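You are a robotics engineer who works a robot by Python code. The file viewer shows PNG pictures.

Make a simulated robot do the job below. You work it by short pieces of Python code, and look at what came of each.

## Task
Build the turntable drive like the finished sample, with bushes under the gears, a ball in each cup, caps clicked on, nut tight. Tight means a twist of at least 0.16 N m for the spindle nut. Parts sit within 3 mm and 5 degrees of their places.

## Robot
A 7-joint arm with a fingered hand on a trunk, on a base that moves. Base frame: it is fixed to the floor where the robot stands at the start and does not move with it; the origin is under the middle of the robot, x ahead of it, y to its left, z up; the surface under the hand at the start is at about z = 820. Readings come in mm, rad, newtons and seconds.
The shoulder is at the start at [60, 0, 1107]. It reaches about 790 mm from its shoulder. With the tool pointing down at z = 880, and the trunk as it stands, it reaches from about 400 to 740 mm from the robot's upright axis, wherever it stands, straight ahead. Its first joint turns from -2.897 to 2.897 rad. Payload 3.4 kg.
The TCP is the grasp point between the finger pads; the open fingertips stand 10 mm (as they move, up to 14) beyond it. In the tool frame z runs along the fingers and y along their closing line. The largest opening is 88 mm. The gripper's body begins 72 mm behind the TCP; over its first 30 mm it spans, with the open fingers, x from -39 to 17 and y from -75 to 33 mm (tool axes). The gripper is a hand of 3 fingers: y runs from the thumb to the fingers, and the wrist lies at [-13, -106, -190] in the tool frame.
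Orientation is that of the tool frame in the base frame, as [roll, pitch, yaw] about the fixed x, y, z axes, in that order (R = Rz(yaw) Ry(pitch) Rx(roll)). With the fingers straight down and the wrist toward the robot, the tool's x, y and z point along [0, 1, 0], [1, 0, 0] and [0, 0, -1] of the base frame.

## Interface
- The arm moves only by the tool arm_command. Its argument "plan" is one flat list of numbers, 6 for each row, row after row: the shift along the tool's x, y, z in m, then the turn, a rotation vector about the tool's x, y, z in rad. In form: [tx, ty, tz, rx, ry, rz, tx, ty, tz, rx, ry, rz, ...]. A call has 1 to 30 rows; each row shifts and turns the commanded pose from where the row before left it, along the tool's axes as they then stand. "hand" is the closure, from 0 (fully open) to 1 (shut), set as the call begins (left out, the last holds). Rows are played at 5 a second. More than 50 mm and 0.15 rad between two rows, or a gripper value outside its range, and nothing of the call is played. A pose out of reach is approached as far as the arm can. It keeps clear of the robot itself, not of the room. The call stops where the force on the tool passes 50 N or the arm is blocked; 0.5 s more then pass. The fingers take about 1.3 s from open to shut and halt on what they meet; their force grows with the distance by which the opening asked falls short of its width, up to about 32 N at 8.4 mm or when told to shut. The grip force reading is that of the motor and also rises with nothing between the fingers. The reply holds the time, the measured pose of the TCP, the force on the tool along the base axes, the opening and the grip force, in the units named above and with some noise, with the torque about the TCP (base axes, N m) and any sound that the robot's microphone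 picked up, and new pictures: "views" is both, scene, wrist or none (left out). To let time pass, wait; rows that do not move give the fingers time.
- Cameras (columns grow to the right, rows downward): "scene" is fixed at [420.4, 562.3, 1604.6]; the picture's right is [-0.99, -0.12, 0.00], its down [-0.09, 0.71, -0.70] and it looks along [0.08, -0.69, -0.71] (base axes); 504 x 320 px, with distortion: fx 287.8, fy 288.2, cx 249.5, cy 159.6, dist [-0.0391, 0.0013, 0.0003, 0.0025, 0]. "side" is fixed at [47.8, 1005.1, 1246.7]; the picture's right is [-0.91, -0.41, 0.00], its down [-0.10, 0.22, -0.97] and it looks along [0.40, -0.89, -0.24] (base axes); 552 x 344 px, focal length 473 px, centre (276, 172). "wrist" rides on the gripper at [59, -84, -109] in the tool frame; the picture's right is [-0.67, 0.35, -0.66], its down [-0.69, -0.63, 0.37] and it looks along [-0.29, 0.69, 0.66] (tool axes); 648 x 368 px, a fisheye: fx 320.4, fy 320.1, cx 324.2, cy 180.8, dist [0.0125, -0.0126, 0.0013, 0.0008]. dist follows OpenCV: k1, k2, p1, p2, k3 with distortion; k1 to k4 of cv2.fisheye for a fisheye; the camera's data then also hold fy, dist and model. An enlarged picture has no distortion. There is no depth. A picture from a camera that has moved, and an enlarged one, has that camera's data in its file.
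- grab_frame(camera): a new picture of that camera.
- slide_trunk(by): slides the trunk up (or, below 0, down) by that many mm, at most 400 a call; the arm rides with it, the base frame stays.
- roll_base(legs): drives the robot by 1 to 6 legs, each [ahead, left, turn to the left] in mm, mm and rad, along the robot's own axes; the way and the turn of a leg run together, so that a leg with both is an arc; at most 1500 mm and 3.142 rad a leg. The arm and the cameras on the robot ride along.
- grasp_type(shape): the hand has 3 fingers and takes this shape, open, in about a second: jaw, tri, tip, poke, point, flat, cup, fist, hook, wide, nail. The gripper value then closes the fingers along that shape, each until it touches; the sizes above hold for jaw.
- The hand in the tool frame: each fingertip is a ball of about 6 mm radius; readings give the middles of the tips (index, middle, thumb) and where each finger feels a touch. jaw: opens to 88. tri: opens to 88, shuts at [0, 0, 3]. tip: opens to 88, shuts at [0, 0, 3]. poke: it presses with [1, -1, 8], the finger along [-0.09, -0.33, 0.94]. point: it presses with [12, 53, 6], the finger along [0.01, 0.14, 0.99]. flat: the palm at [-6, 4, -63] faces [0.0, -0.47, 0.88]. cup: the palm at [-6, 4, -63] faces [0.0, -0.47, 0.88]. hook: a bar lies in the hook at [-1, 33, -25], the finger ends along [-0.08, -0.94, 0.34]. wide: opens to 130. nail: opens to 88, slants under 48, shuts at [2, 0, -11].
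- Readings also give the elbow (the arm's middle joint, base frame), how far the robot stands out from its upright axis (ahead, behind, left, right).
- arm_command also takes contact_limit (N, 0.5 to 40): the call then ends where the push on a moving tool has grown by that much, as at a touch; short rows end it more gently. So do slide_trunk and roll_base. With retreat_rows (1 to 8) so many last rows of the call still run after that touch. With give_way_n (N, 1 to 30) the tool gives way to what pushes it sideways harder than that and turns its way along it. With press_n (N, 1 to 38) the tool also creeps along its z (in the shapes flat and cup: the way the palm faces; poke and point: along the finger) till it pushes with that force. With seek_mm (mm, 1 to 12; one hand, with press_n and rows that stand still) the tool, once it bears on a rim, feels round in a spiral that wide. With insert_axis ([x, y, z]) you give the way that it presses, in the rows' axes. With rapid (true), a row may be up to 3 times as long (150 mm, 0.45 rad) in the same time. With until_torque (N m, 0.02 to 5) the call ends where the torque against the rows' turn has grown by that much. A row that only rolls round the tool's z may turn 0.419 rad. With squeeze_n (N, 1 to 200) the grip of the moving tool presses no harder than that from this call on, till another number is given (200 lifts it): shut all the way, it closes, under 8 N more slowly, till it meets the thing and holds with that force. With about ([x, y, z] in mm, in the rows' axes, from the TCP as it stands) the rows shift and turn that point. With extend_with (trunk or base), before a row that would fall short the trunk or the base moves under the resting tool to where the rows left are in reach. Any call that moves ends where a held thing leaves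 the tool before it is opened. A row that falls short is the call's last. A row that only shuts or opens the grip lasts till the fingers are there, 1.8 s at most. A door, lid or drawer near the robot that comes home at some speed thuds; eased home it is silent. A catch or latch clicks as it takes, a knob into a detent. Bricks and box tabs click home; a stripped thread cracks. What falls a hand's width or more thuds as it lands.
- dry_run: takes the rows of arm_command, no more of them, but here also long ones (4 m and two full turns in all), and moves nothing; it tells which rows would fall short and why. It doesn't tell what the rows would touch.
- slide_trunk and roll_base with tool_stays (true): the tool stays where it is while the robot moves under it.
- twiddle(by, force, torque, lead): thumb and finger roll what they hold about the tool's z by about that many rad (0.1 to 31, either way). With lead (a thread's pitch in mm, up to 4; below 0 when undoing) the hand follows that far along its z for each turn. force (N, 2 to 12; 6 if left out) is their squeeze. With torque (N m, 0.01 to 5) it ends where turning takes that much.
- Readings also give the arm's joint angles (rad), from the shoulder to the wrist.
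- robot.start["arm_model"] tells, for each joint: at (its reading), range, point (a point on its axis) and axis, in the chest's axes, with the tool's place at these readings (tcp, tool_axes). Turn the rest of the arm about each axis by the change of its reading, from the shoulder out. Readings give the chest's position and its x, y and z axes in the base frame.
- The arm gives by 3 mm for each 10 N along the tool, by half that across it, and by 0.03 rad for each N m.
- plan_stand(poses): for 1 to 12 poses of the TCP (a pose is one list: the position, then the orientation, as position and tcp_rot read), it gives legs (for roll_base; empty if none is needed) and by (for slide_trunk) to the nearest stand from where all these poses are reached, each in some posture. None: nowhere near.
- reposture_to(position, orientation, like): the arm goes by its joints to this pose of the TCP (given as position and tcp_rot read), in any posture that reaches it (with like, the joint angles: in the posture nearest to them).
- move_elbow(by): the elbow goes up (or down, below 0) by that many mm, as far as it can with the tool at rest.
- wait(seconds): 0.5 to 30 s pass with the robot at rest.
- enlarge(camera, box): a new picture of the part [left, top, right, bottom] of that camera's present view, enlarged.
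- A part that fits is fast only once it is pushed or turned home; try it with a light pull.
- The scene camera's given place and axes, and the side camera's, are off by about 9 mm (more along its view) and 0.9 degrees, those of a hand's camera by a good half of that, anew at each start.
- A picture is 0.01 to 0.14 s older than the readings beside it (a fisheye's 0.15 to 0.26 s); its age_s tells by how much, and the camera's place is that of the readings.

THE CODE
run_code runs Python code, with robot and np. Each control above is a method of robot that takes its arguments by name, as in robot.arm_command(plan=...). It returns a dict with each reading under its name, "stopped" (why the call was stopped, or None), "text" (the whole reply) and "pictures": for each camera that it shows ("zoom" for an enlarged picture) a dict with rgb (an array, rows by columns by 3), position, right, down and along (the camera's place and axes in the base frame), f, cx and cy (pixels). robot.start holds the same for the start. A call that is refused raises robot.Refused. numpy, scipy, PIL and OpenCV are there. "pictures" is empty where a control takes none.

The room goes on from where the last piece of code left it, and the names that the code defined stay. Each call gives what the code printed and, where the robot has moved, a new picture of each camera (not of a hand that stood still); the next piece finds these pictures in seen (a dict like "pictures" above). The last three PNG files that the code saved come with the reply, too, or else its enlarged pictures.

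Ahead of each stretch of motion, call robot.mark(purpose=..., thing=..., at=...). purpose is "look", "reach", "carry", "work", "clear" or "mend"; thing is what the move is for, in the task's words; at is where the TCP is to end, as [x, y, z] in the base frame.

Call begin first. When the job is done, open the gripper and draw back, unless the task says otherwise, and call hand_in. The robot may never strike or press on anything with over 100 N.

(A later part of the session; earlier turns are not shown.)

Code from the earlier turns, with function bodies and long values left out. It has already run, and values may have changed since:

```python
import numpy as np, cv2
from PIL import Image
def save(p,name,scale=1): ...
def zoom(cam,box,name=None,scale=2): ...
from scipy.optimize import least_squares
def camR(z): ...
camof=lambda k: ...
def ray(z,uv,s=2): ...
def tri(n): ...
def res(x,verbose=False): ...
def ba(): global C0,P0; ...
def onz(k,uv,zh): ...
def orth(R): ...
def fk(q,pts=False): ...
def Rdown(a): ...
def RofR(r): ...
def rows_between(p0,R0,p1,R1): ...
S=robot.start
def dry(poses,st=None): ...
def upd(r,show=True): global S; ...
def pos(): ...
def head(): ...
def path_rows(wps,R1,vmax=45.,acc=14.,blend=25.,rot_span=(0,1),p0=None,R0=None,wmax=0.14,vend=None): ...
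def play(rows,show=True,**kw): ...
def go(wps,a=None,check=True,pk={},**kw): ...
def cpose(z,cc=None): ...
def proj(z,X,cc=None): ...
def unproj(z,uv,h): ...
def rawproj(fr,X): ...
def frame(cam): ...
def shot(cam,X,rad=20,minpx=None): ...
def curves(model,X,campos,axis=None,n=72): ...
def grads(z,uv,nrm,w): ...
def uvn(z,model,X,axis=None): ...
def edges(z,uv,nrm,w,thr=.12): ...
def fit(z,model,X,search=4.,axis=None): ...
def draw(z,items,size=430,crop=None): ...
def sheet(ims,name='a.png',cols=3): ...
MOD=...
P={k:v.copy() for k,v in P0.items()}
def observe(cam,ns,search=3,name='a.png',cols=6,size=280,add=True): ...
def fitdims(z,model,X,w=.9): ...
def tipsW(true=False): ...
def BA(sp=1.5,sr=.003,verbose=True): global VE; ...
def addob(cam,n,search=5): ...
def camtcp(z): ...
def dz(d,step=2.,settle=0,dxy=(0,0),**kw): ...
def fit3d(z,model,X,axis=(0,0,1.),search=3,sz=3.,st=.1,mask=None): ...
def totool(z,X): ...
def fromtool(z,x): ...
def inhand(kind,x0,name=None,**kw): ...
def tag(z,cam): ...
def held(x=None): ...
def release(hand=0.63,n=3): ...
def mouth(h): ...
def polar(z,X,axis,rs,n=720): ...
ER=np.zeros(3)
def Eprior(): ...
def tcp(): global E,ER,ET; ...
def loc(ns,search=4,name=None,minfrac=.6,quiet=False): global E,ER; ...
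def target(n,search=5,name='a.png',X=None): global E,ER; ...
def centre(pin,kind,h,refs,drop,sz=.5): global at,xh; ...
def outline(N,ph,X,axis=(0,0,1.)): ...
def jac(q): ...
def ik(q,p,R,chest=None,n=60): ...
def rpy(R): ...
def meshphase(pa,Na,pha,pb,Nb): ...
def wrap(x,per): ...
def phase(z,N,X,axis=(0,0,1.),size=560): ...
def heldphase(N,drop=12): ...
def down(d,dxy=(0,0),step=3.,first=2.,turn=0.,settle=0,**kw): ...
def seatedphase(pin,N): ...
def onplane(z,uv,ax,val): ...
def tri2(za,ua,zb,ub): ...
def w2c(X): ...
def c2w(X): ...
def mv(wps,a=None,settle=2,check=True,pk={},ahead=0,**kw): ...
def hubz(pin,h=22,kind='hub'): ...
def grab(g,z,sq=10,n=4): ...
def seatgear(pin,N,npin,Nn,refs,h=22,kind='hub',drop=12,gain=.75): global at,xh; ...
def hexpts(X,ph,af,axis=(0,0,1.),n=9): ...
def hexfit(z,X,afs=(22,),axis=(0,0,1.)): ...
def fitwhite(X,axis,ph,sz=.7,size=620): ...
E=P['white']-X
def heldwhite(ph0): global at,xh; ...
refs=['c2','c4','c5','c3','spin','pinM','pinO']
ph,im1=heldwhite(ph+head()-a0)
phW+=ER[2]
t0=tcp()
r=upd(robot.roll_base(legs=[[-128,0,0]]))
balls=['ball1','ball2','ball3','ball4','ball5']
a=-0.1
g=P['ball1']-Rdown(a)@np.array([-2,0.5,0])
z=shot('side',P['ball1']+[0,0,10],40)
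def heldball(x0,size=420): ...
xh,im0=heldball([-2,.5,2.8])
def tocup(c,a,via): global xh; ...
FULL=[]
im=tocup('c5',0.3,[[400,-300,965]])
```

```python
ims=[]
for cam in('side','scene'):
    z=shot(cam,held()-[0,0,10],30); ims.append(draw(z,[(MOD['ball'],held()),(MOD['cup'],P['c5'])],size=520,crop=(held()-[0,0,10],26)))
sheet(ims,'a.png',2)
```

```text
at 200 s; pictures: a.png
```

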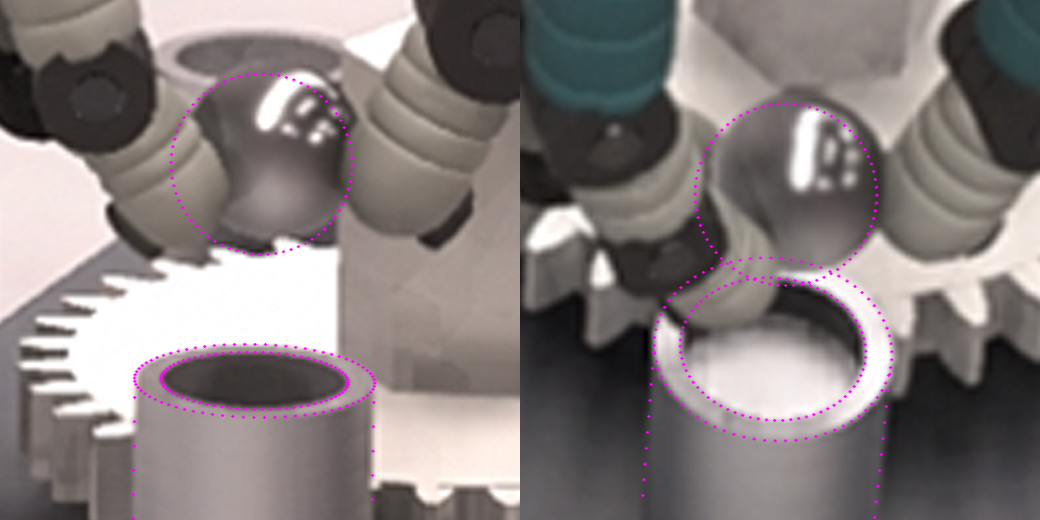

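```python
xh,im=heldball([xh[0],xh[1]-.7,1.9])
def dropball(c):
    d=P[c]-held(); down(tcp()[2]-905.6,d[:2]*.85,first=3,step=3,contact_limit=2)
    robot.mark(purpose='clear',thing='ball',at=[float(P[c][0]),float(P[c][1]),950])
    release(0.65); FULL.append(c)
    X=P[c]+[0,0,4]; ims=[]
    for cam in('side','scene'):
        z=shot(cam,X,30); ims.append(draw(z,[(MOD['ball'],X)],size=420,crop=(X,24)))
    tcp(); z=shot('wrist',w2c(X),24); ims.append(draw(z,[(MOD['ball'],w2c(X))],size=420,crop=(w2c(X),24))); sheet(ims,'c.png')
dropball('c5')
```

```text
ball in hand [-2.96  0.42  1.9 ] frac 0.57 rms 0.059 by tips [-2.67 -0.68 13.16]
t=201.9 p=[423.6, -40.9, 906.7] a=0.300 tilt=[0.07 0.26] F=[-0.3, 0.3, 0.0] T=[0.0, 0.01, -0.02] gap=11.8 gf=4.9 tips=[[4.7, 10.1, 4.0], [-10.8, 10.9, 3.5], [1.2, -13.6, 1.7]] trunk=[-580.0, 10.0] | touch: [[2.9, 7.4, 2.6], [-7.3, 6.6, 3.3], [-1.0, -9.4, 1.9]] ; joints allow a turn about the tool's z of: [2.269, -2.443]
t=203.6 p=[425.5, -39.1, 906.9] a=0.300 tilt=[0.07 0.26] F=[-0.2, -0.4, 0.4] T=[0.01, -0.01, -0.02] gap=28.3 gf=0.0 tips=[[5.7, 20.1, 4.4], [-10.5, 21.0, 3.6], [0.4, -22.3, 1.9]] trunk=[-580.0, 10.0] | mean force: [0.11, -0.1, 0.0] ; joints allow a turn about the tool's z of: [2.269, -2.443]
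at 204 s; pictures: scene, wrist, side, c.png
```

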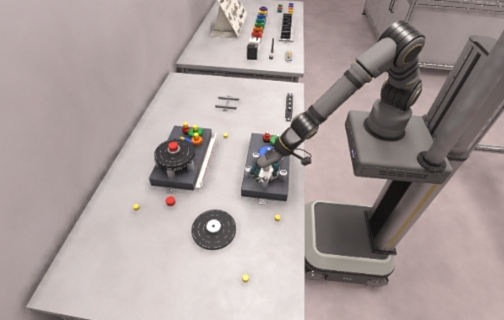

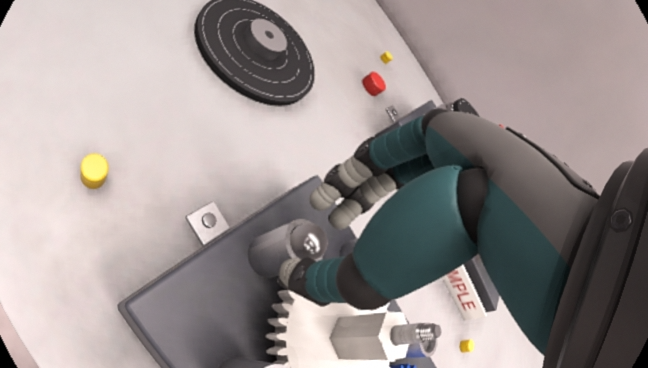

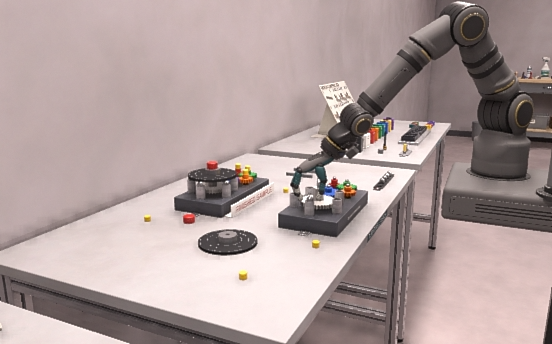

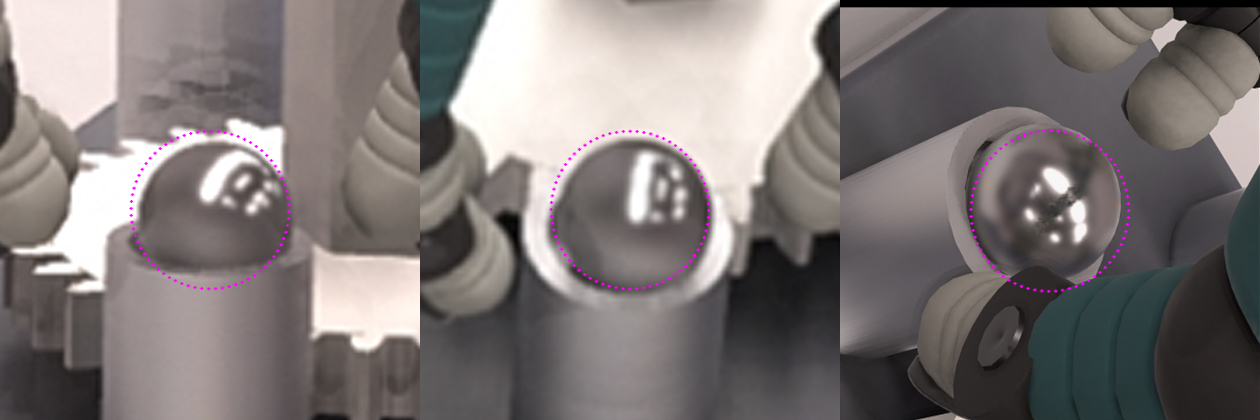

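```python
def fetchball(b,zup=975,a=-0.15,via=[[400,-300,962]]):
    global xh
    robot.mark(purpose='reach',thing='ball',at=[float(P[b][0]),float(P[b][1]),837])
    g=P[b]-Rdown(a)@np.array([-2.2,0.2,0]); t0=tcp()
    mv([[t0[0],t0[1],zup]]+via+[[g[0],g[1],905],[g[0],g[1],863]],a=a,pk=dict(blend=[25]+[70]*len(via)+[35],rot_span=(.15,.85)),ahead=27,hand=0.64)
    ob=loc([n for n in balls if n>=b],minfrac=.58); print(tcp()-g); assert any(o[0]==b for o in ob)
    grab(g,837.0,sq=7,n=5); xh,im0=heldball([-2.5,.5,2.0])
    assert S['grip_force']>3 and S['finger_gap']>6
    return im0
im0=fetchball('ball2')
im=tocup('c3',0.2,[[440,-300,962]]); sheet([im0,im],'b.png',2)
assert np.hypot(*(held()-P['c3'])[:2])<4.5
dropball('c3')
```

```text
t=207.9 p=[345.0, -524.8, 864.0] a=-0.153 tilt=[-0.25 -0.25] F=[0.1, 0.7, 0.0] T=[0.02, -0.03, 0.02] gap=29.5 gf=0.0 tips=[[5.7, 20.1, 4.4], [-10.5, 21.0, 3.6], [0.4, -22.3, 1.9]] trunk=[-580.0, 10.0] | mean force: [-0.06, -0.24, -0.06] ; joints allow a turn about the tool's z of: [6.283, 0.0]
E [-0.32 -0.91  0.34] rot [-0.02  0.    0.01] sd [0.2  0.26 0.34] {'ball2': [-0.2, 0.2], 'ball5': [0.3, -0.1]} reading-true [ 0.99 -0.46 -0.78]
[-2.79 -0.85 30.65]
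t=209.1 p=[346.6, -523.8, 836.2] a=-0.151 tilt=[ 0.18 -0.2 ] F=[-0.2, 0.7, 0.5] T=[-0.02, 0.01, 0.03] gap=29.5 gf=0.1 tips=[[5.7, 20.1, 4.4], [-10.5, 21.0, 3.6], [0.4, -22.3, 1.9]] trunk=[-580.0, 10.0] | joints allow a turn about the tool's z of: [5.934, -3.142]
t=210.8 p=[347.9, -523.2, 836.3] a=-0.151 tilt=[ 0.29 -0.22] F=[0.2, -0.8, 1.6] T=[-0.03, -0.03, 0.0] gap=11.0 gf=5.0 tips=[[4.9, 9.6, 3.0], [-9.2, 11.0, 4.1], [-0.5, -14.1, 1.8]] trunk=[-580.0, 10.0] | mean force: [0.43, -0.08, 0.71] ; touch: [[3.6, 7.2, 3.9], [-9.0, 8.5, 6.7], [-1.2, -9.0, 1.5]] ; joints allow a turn about the tool's z of: [5.934, -3.142]
ball in hand [-4.07 -0.55  2.  ] frac 0.54 rms 0.038 by tips [-3.39 -0.96 13.46]
t=215.2 p=[483.7, -79.3, 923.2] a=0.195 tilt=[-0.48  0.2 ] F=[-0.7, -0.4, -0.2] T=[0.02, 0.0, 0.0] gap=11.2 gf=4.9 tips=[[6.5, 7.8, 3.5], [-10.1, 11.8, 3.4], [1.0, -12.3, 1.9]] trunk=[-580.0, 10.0] | mean force: [-0.27, -0.1, -0.47] ; touch: [[2.8, 4.9, 2.2], [-7.9, 7.8, 3.3], [-0.5, -9.2, 2.1]] ; joints allow a turn about the tool's z of: [1.745, -0.698]
E [-0.61  0.08 -0.99] rot [ 0.03 -0.02 -0.04] sd [0.12 0.15 0.17] {'c1': [-0.3, 0.1], 'c3': [0.0, 0.0], 'platter': [0.2, -0.1]} reading-true [ 0.74 -1.03  0.69]
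ball in hand [-5.06 -0.27  1.99] frac 0.54 rms 0.047 by tips [-4.16 -0.03 13.31]
ball - cup [ 0.82 -0.51 25.07] [0.253, 0.826, 0.92, 1.756, 1.578, -0.644, -1.787]
t=216.9 p=[481.9, -79.5, 906.7] a=0.195 tilt=[-0.48  0.2 ] F=[0.7, 0.0, -0.8] T=[-0.02, 0.01, -0.01] gap=11.2 gf=4.7 tips=[[6.5, 7.8, 3.5], [-10.1, 11.8, 3.4], [1.0, -12.3, 1.9]] trunk=[-580.0, 10.0] | touch: [[2.9, 5.7, 3.5], [-7.6, 8.1, 3.4], [-1.0, -9.0, 2.0]] ; joints allow a turn about the tool's z of: [1.745, -0.698]
t=218.8 p=[481.9, -79.4, 906.8] a=0.195 tilt=[-0.48  0.2 ] F=[0.8, 0.2, -0.4] T=[0.01, 0.0, -0.02] gap=30.7 gf=0.0 tips=[[6.0, 21.0, 3.4], [-8.9, 21.1, 3.0], [-0.1, -22.1, 2.4]] trunk=[-580.0, 10.0] | mean force: [-0.05, 0.05, -0.22] ; joints allow a turn about the tool's z of: [1.745, -0.698]
at 219 s; pictures: scene, wrist, side, a.png, b.png, c.png
```

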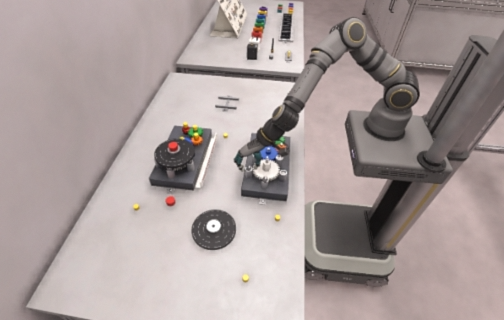

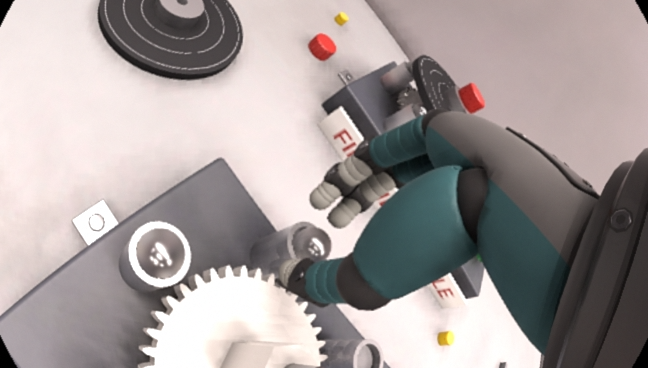

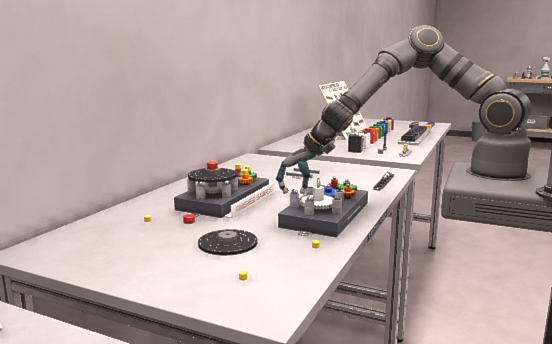

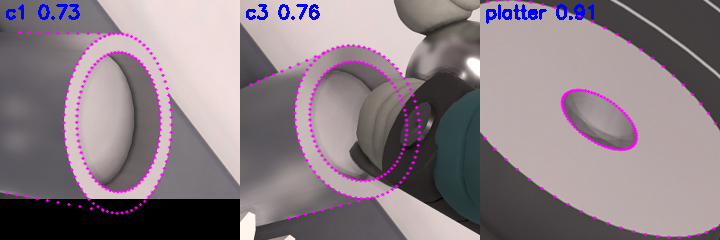

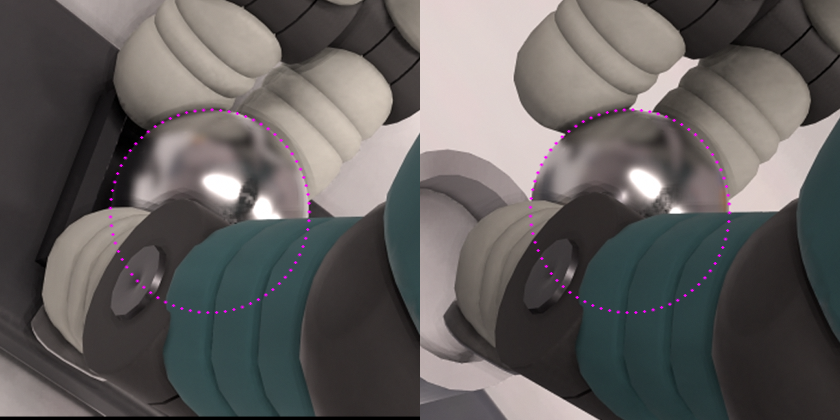

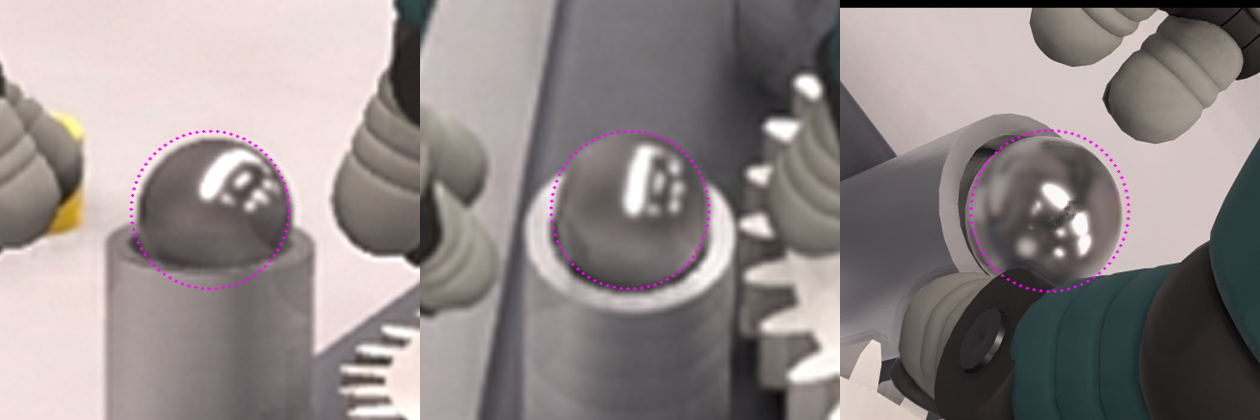

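```python
def fetchball(b,zup=975,a=-0.15,via=[[400,-300,962]]):
    global xh
    robot.mark(purpose='reach',thing='ball',at=[float(P[b][0]),float(P[b][1]),837])
    g=P[b]-Rdown(a)@np.array([-1.2,0.2,0]); t0=tcp()
    mv([[t0[0],t0[1],zup]]+via+[[g[0],g[1],905],[g[0],g[1],863]],a=a,pk=dict(blend=[25]+[70]*len(via)+[35],rot_span=(.15,.85)),ahead=27,hand=0.64)
    ob=loc([n for n in balls if n>=b],minfrac=.58); print(tcp()-g); assert any(o[0]==b for o in ob)
    grab(g,837.1,sq=7,n=5); xh,im0=heldball([-2.5,.5,2.0])
    assert S['grip_force']>3 and S['finger_gap']>6
    return im0
im0=fetchball('ball3',via=[[430,-300,962]])
im=tocup('c4',0.35,[[385,-290,962]]); sheet([im0,im],'b.png',2)
assert np.hypot(*(held()-P['c4'])[:2])<4.5
dropball('c4')
```

```text
t=223.3 p=[347.5, -562.4, 859.9] a=-0.143 tilt=[0.22 0.08] F=[0.2, -1.0, 0.1] T=[-0.01, 0.0, 0.01] gap=31.3 gf=0.0 tips=[[4.8, 22.0, 2.9], [-9.0, 22.1, 3.0], [-0.1, -22.1, 2.4]] trunk=[-580.0, 10.0] | mean force: [0.0, 0.17, -0.22] ; joints allow a turn about the tool's z of: [0.0, 0.0]
E [-1.51 -0.69 -0.38] rot [-0.  0.  0.] sd [0.47 0.44 0.83] {'ball3': [0.0, 0.1]} reading-true [-0.62 -0.14 -0.2 ]
[ 2.22 -1.81 25.93]
t=224.4 p=[345.7, -560.3, 838.3] a=-0.143 tilt=[0.24 0.2 ] F=[-0.3, 0.1, -0.4] T=[-0.04, -0.01, 0.0] gap=31.3 gf=0.1 tips=[[4.8, 22.0, 2.9], [-9.0, 22.1, 3.0], [-0.1, -22.1, 2.4]] trunk=[-580.0, 10.0] | joints allow a turn about the tool's z of: [5.934, 0.0]
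t=226.1 p=[346.5, -559.9, 837.4] a=-0.143 tilt=[0.28 0.08] F=[1.4, 0.4, -0.2] T=[-0.01, -0.01, 0.0] gap=11.1 gf=5.0 tips=[[4.6, 10.2, 3.3], [-8.8, 12.3, 2.9], [0.7, -12.0, 3.1]] trunk=[-580.0, 10.0] | mean force: [0.3, -0.1, 0.12] ; touch: [[2.1, 7.4, 2.9], [-9.4, 8.7, 6.3], [-0.9, -9.3, 2.9]] ; joints allow a turn about the tool's z of: [5.934, 0.0]
ball in hand [-2.29 -1.31  1.99] frac 0.53 rms 0.076 by tips [-3.79  0.24 13.09]
t=230.4 p=[369.8, -77.7, 921.5] a=0.345 tilt=[-0.1  -0.16] F=[0.3, 1.0, -0.1] T=[-0.01, 0.02, 0.01] gap=12.3 gf=4.9 tips=[[5.5, 8.9, 2.2], [-8.8, 12.3, 2.9], [0.5, -13.2, 1.4]] trunk=[-580.0, 10.0] | mean force: [0.05, -0.22, -0.5] ; touch: [[2.3, 6.1, 2.8], [-6.8, 8.5, 3.4], [-0.5, -8.3, 2.9]] ; joints allow a turn about the tool's z of: [5.76, -0.349]
E [-0.4  -1.39 -0.63] rot [-0.02 -0.07  0.03] sd [0.11 0.13 0.14] {'c2': [0.2, 0.1], 'c4': [-0.8, -0.5], 'pinB': [0.1, 0.1], 'capC': [0.4, 1.0], 'platter': [-0.1, -0.7]} reading-true [ 0.55 -0.22  0.77]
ball in hand [-3.14 -1.24  1.99] frac 0.61 rms 0.087 by tips [-4.32 -0.5  13.59]
ball - cup [ 2.06 -0.21 23.31] [0.351, 0.532, 1.012, 2.218, 1.391, -0.506, -1.457]
t=232.1 p=[367.5, -77.7, 907.4] a=0.345 tilt=[-0.1  -0.16] F=[0.1, -1.0, 0.0] T=[-0.02, 0.0, 0.02] gap=13.0 gf=4.7 tips=[[5.5, 8.9, 2.2], [-9.5, 11.8, 3.3], [1.7, -13.3, 1.9]] trunk=[-580.0, 10.0] | touch: [[2.5, 6.3, 2.8], [-6.4, 8.2, 3.2], [-1.3, -8.5, 2.6]] ; joints allow a turn about the tool's z of: [5.76, -0.349]
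t=233.8 p=[367.3, -77.8, 907.4] a=0.345 tilt=[-0.1  -0.16] F=[0.3, 0.3, -0.3] T=[-0.02, 0.01, -0.02] gap=29.6 gf=0.1 tips=[[5.7, 20.9, 3.8], [-9.1, 21.7, 3.4], [-0.1, -22.3, 1.5]] trunk=[-580.0, 10.0] | mean force: [-0.03, -0.17, -0.01] ; joints allow a turn about the tool's z of: [5.76, -0.349]
at 234 s; pictures: scene, wrist, side, a.png, b.png, c.png
```

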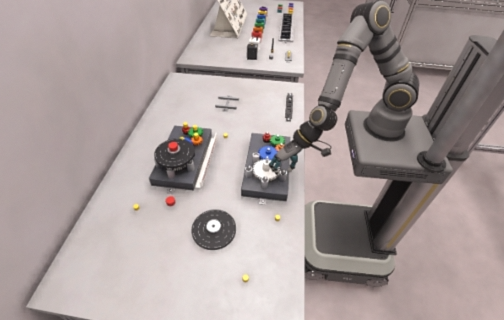

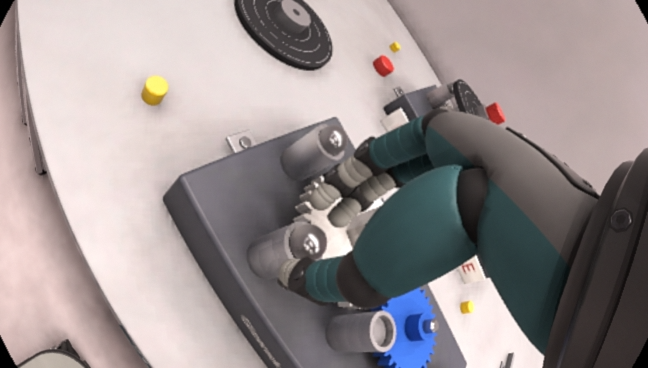

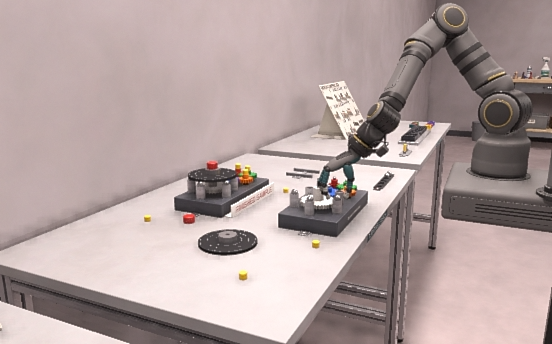

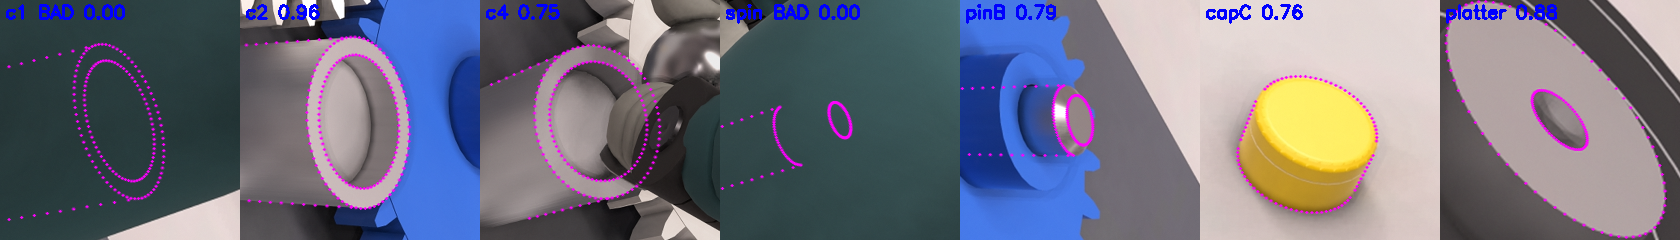

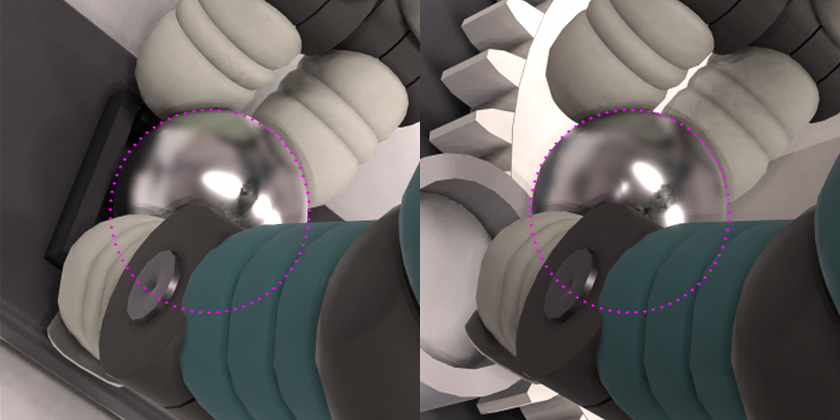

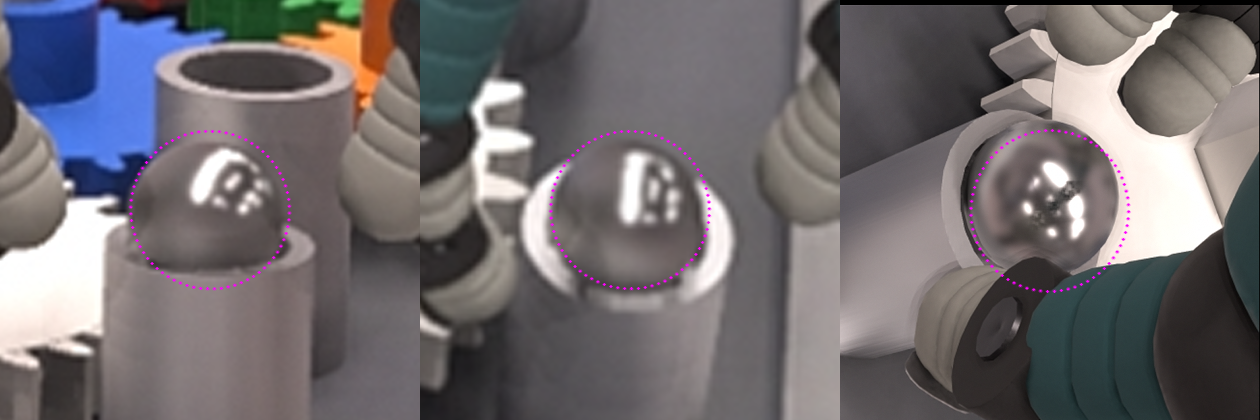

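```python
im0=fetchball('ball4',zup=968,a=-0.25,via=[[385,-300,955]])
im=tocup('c1',0.2,[[420,-330,950]]); sheet([im0,im],'b.png',2)
assert np.hypot(*(held()-P['c1'])[:2])<4.5
dropball('c1')
```

```text
t=238.3 p=[346.7, -596.7, 861.2] a=-0.248 tilt=[-0.02  0.3 ] F=[-0.4, -0.1, 0.0] T=[0.0, 0.0, -0.01] gap=31.2 gf=0.1 tips=[[4.4, 22.4, 4.1], [-9.1, 21.7, 3.4], [-0.1, -22.3, 1.5]] trunk=[-580.0, 10.0] | mean force: [0.09, -0.36, -0.06] ; joints allow a turn about the tool's z of: [0.0, 0.0]
E [-0.56 -1.39 -0.  ] rot [-0.  0. -0.] sd [0.47 0.53 0.91] {'ball4': [0.1, 0.1]} reading-true [ 1.25  0.7  -0.15]
[ 0.02 -0.96 27.16]
t=239.4 p=[344.7, -595.4, 837.6] a=-0.249 tilt=[0.04 0.29] F=[0.1, -0.3, -0.3] T=[-0.01, -0.02, 0.02] gap=31.2 gf=0.1 tips=[[4.4, 22.4, 4.1], [-9.1, 21.7, 3.4], [-0.1, -22.3, 1.5]] trunk=[-580.0, 10.0] | joints allow a turn about the tool's z of: [0.0, 0.0]
t=241.5 p=[346.6, -597.1, 837.5] a=-0.248 tilt=[0.12 0.32] F=[1.5, -1.9, 0.3] T=[-0.02, 0.01, 0.01] gap=13.4 gf=6.8 tips=[[4.3, 10.1, 2.8], [-9.1, 11.5, 3.7], [1.0, -13.6, 1.9]] trunk=[-580.0, 10.0] | mean force: [1.4, -0.28, 0.21] ; touch: [[2.6, 7.1, 3.7], [-9.0, 10.2, 7.6], [-0.9, -8.9, 2.4]] ; joints allow a turn about the tool's z of: [0.0, 0.0]
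ball in hand [-2.34 -1.13  2.  ] frac 0.50 rms 0.055 by tips [-3.7  -0.85 13.59]
t=245.6 p=[466.2, -145.3, 916.2] a=0.194 tilt=[-0.37 -0.37] F=[1.0, -0.4, 0.4] T=[0.01, 0.01, 0.02] gap=11.0 gf=7.6 tips=[[5.4, 9.2, 2.4], [-8.0, 11.5, 3.2], [-0.4, -14.1, 1.8]] trunk=[-580.0, 10.0] | mean force: [0.13, -0.25, -0.46] ; touch: [[3.3, 5.9, 2.9], [-7.1, 7.1, 3.3], [-1.6, -8.3, 2.6]] ; joints allow a turn about the tool's z of: [2.443, -0.349]
E [ 0.03 -1.13 -0.14] rot [ 0.01  0.   -0.02] sd [0.12 0.1  0.22] {'c1': [0.3, 0.3], 'spin': [0.2, -0.2], 'pinB': [-0.4, -0.1]} reading-true [-0.14  0.08  0.22]
ball in hand [-2.56 -1.87  2.01] frac 0.54 rms 0.071 by tips [-3.3  -1.   13.41]
ball - cup [-0.13  2.47 18.53] [0.456, 0.714, 0.925, 1.955, 1.504, -0.517, -1.749]
t=247.0 p=[467.4, -149.0, 907.2] a=0.194 tilt=[-0.37 -0.37] F=[-0.6, 0.5, 0.8] T=[0.0, 0.01, 0.01] gap=10.9 gf=4.8 tips=[[5.4, 9.2, 2.4], [-8.7, 10.4, 4.3], [1.0, -13.9, 1.4]] trunk=[-580.0, 10.0] | touch: [[3.2, 5.6, 2.8], [-6.3, 7.9, 3.3], [-1.0, -10.1, 2.4]] ; joints allow a turn about the tool's z of: [2.443, -0.349]
t=248.8 p=[467.3, -148.5, 906.8] a=0.194 tilt=[-0.37 -0.37] F=[0.7, -0.6, 1.0] T=[0.01, -0.01, 0.0] gap=30.8 gf=0.1 tips=[[6.0, 21.5, 3.3], [-8.0, 21.0, 2.9], [0.2, -21.2, 1.7]] trunk=[-580.0, 10.0] | mean force: [-0.1, 0.09, -0.21] ; joints allow a turn about the tool's z of: [2.443, -0.349]
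at 249 s; pictures: scene, wrist, side, a.png, b.png, c.png
```

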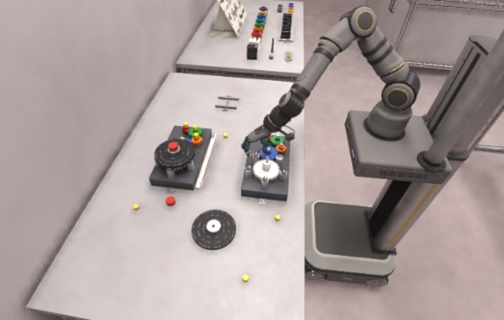

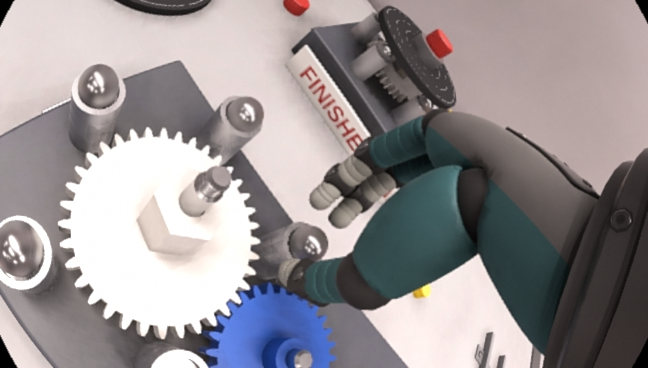

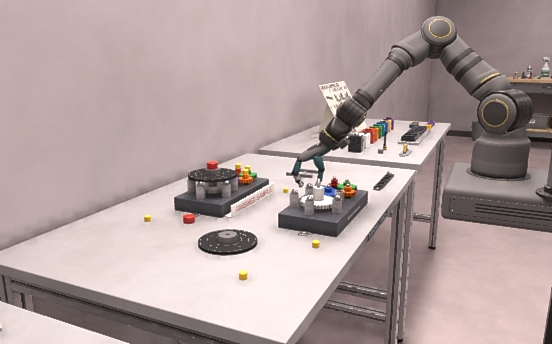

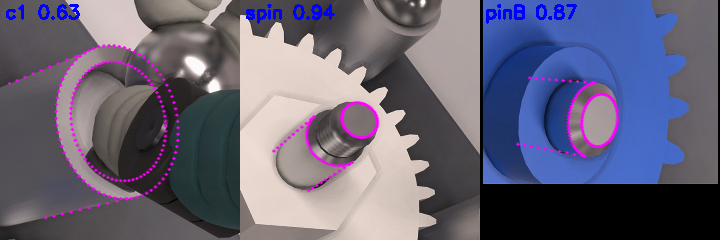

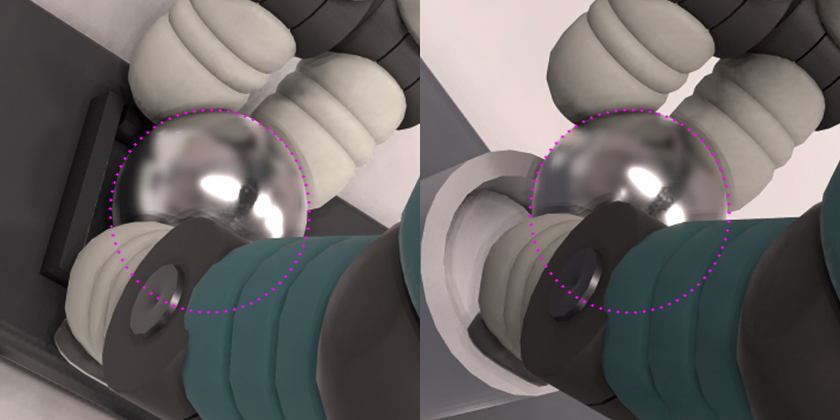

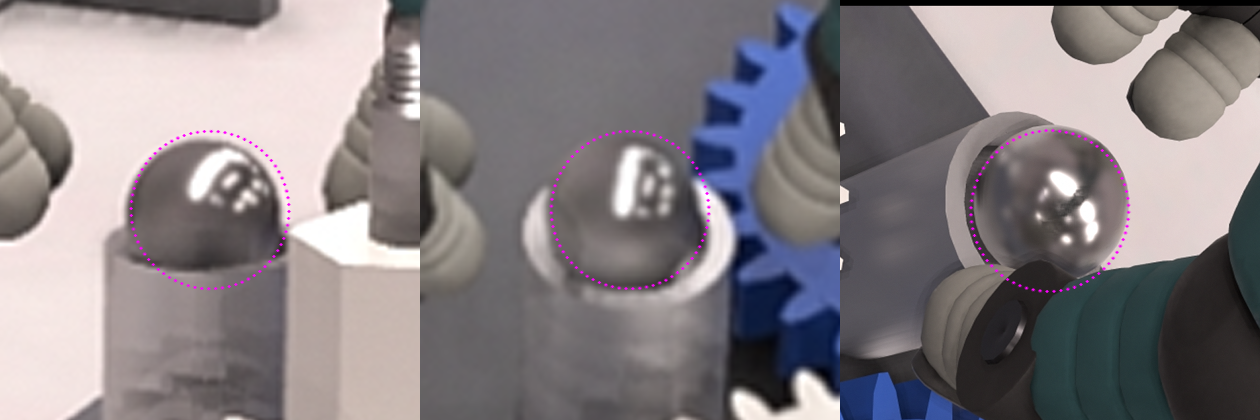

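```python
im0=fetchball('ball5',zup=955,a=-0.3,via=[[430,-330,948]])
im=tocup('c2',0.15,[[385,-330,952]]); sheet([im0,im],'b.png',2)
assert np.hypot(*(held()-P['c2'])[:2])<4.5
dropball('c2')
```

```text
t=253.3 p=[345.9, -634.2, 865.2] a=-0.293 tilt=[ 0.44 -0.25] F=[0.7, 0.4, 0.4] T=[-0.01, 0.0, 0.01] gap=31.4 gf=0.1 tips=[[6.6, 21.8, 4.3], [-8.6, 22.5, 2.8], [0.2, -21.2, 1.7]] trunk=[-580.0, 10.0] | mean force: [-0.26, -0.34, -0.29] ; joints allow a turn about the tool's z of: [0.0, 0.0]
E [-0.15 -0.79  0.65] rot [-0.  0.  0.] sd [0.4  0.49 0.83] {'ball5': [-0.0, 0.1]} reading-true [ 0.72 -0.53  0.87]
[ 0.42 -1.35 30.16]
t=254.5 p=[344.8, -631.9, 837.3] a=-0.292 tilt=[-0.27  0.2 ] F=[0.1, -0.8, -0.3] T=[0.03, 0.01, -0.02] gap=31.4 gf=0.1 tips=[[6.6, 21.8, 4.3], [-8.6, 22.5, 2.8], [0.2, -21.2, 1.7]] trunk=[-580.0, 10.0] | joints allow a turn about the tool's z of: [0.0, 0.0]
t=256.2 p=[346.3, -632.3, 836.9] a=-0.292 tilt=[-0.16  0.17] F=[0.9, 0.8, 1.8] T=[0.03, -0.04, 0.01] gap=8.9 gf=7.1 tips=[[5.6, 6.4, 3.6], [-9.9, 12.8, 3.7], [0.1, -11.8, 2.1]] trunk=[-580.0, 10.0] | mean force: [0.6, -0.07, 0.74] ; touch: [[3.1, 4.9, 4.4], [-7.5, 9.1, 4.2], [-1.5, -7.8, 1.9]] ; joints allow a turn about the tool's z of: [0.0, 0.0]
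ball in hand [-4.55  0.38  2.  ] frac 0.53 rms 0.050 by tips [-6.09  0.07 13.39]
t=257.4 p=[345.0, -631.3, 872.2] a=-0.294 tilt=[-0.09  0.21] F=[0.4, 0.0, -0.6] T=[0.01, 0.0, 0.0] gap=0.0 gf=3.6 tips=[[6.3, 2.9, 3.4], [-8.9, 4.9, 3.7], [-0.1, -6.3, 2.4]] trunk=[-580.0, 10.0] | joints allow a turn about the tool's z of: [0.0, 0.0] ; stopped in row 4: the held thing left the tool; the commanded pose is now the measured one
STOPPED stopped in row 4: the held thing left the tool; the commanded pose is now the measured one
E [-0.22 -0.61  0.07] rot [0. 0. 0.] sd [1. 1. 1.] {} reading-true [-0.22 -0.61  0.07]
ball in hand [-6.45 -1.95  2.03] frac 0.58 rms 0.128 by tips [-1.62  1.68  8.14]
ball - cup [ -40.72 -487.1   -25.33] [1.787, 1.025, 1.047, 1.894, 1.831, -0.332, -2.875]
Traceback (most recent call last):
  File "code78", line 4, in <module>
    assert np.hypot(*(held()-P['c2'])[:2])<4.5
           ^^^^^^^^^^^^^^^^^^^^^^^^^^^^^^^^^^^
AssertionError
at 258 s; pictures: scene, wrist, side, b.png
```

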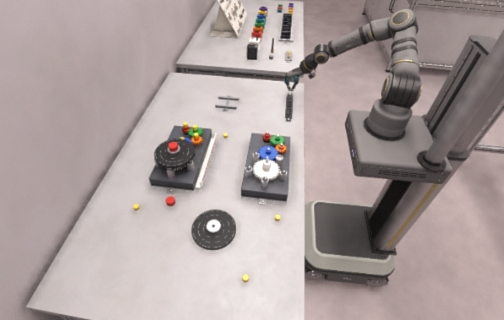

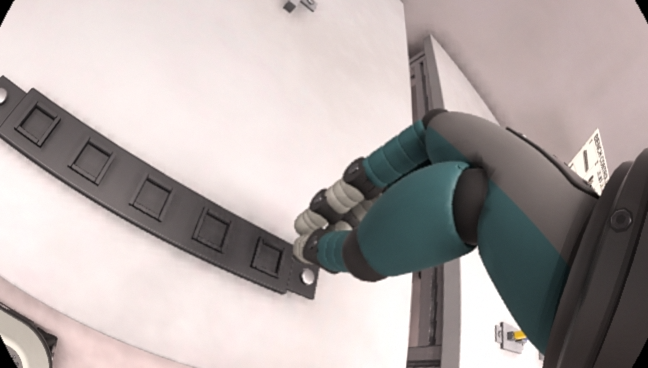

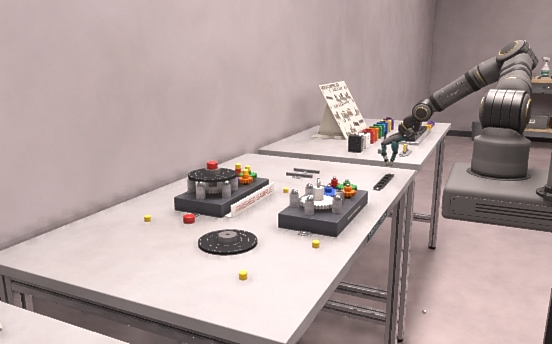

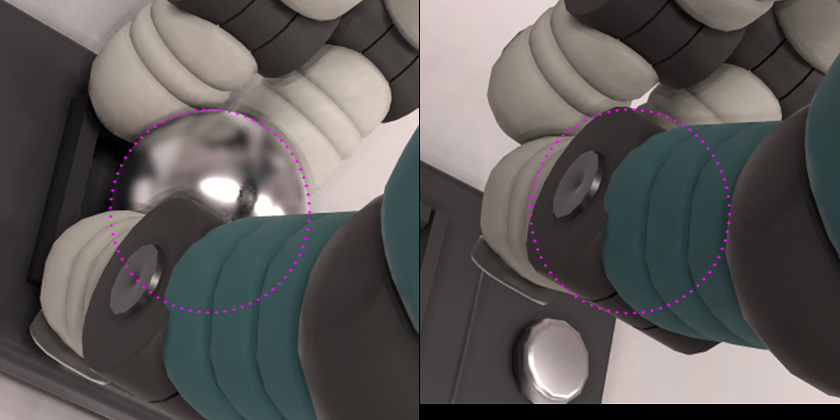

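```python
print(S['text'])
z=zoom('side',[394,285,454,335],'a.png'); tag(z,'side'); Zb=z
z=zoom('side',[350,200,552,344],'b.png')
z=zoom('scene',[270,40,420,200],'c.png')
```

```text
t: 257.4
position: [345.0, -631.3, 872.2]
tcp_rot: [-3.139, -0.003, 1.277]
wrist_force: [0.4, 0.0, -0.6]
torque: [0.01, 0.0, 0.0]
finger_gap: 0.0
grip_force: 3.6
shape: jaw
fingertips: [[6.3, 2.9, 3.4], [-8.9, 4.9, 3.7], [-0.1, -6.3, 2.4]]
joint angles: [1.787, 1.025, 1.047, 1.894, 1.831, -0.332, -2.875]
elbow: [-12.4, -534.7, 1227.0]
joints allow a turn about the tool's z of: [0.0, 0.0]
trunk travel left (down, up): [-580.0, 10.0]
robot x, y, heading: [-52.8, -301.8, -0.004]
stands out: [433.0, 258.0, 252.0, 365.0]
chest position: [-51.8, -301.1, 1106.3]
chest axes: [[1.0, -0.0001, 0.0005], [0.0001, 1.0, 0.0005], [-0.0005, -0.0005, 1.0]]
stopped in row 4: the held thing left the tool; the commanded pose is now the measured one
at 261 s; pictures: a.png, b.png, c.png
```

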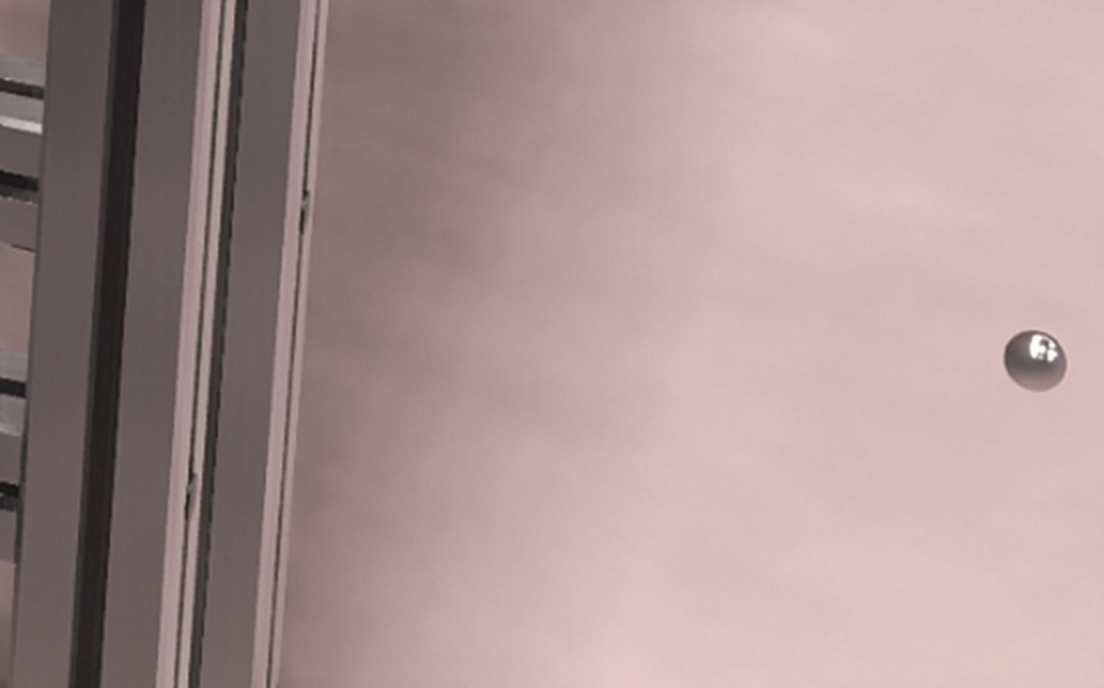

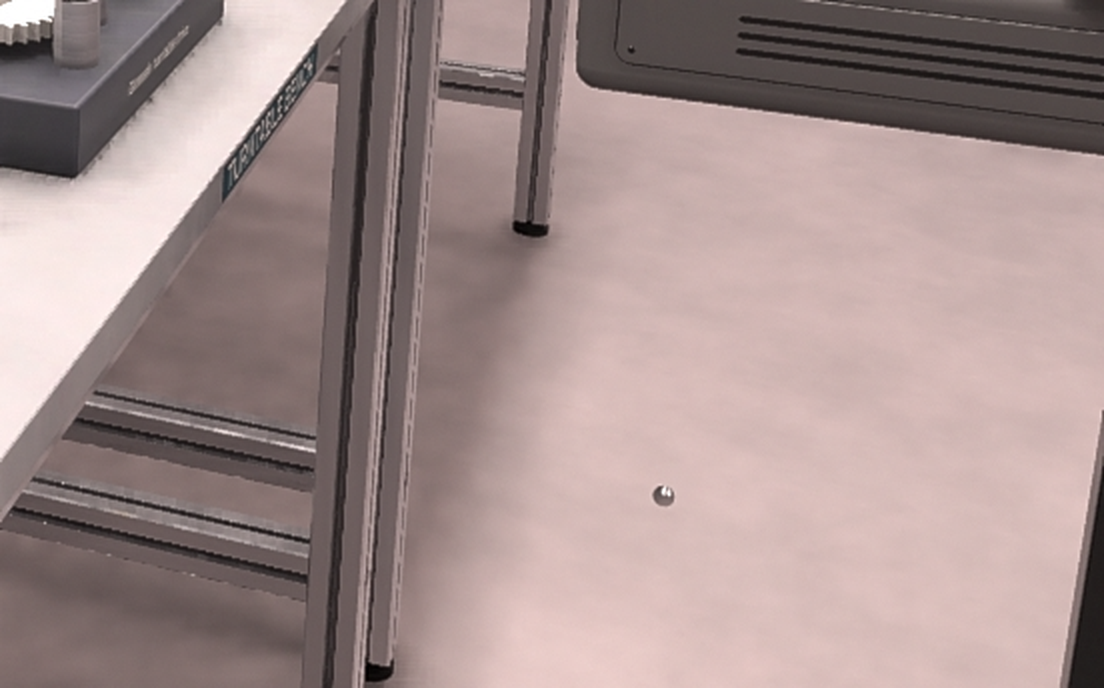

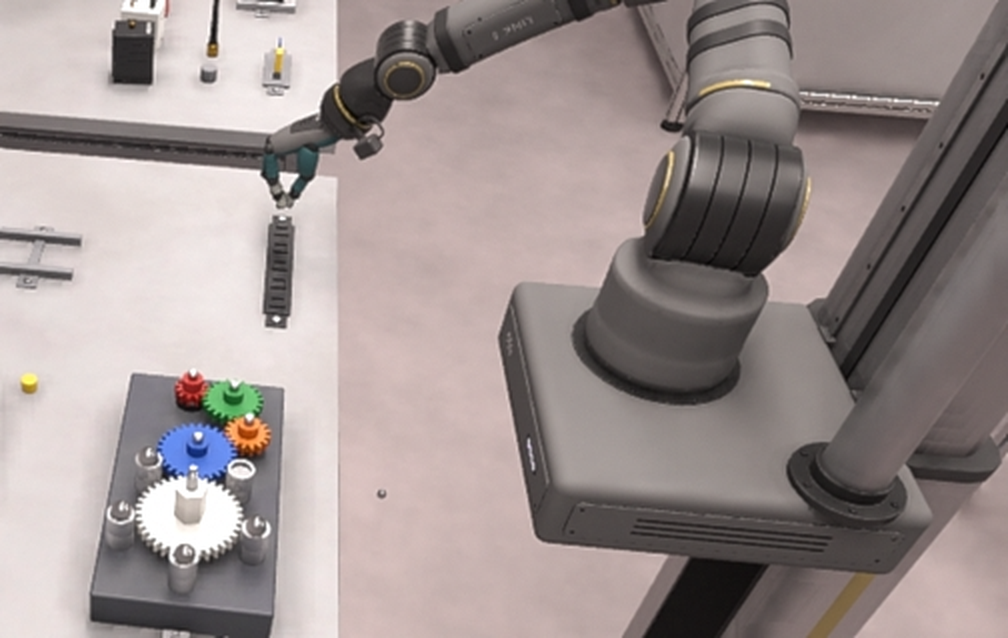

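```python
for i in range(2):
    r=upd(robot.wait(seconds=2),i==0)
    zs=zoom('side',[350,200,552,344]); zc=zoom('scene',[270,40,420,200])
    Image.fromarray(np.vstack([np.pad(zc['rgb'],((0,0),(0,48),(0,0))),zs['rgb']])).resize((828,994),Image.LANCZOS).save('ab'[i]+'.png')
```

```text
t=264.9 p=[345.2, -631.0, 872.2] a=-0.294 tilt=[-0.09  0.21] F=[-0.7, -0.4, 0.2] T=[0.01, -0.01, -0.02] gap=0.0 gf=6.8 tips=[[4.2, 1.6, 3.8], [-8.7, 2.2, 2.8], [-1.5, -4.4, 2.3]] trunk=[-580.0, 10.0] | mean force: [0.05, -0.1, 0.0] ; heard: thud, thud, thud, thud
at 267 s; pictures: scene, wrist, side, a.png, b.png
```

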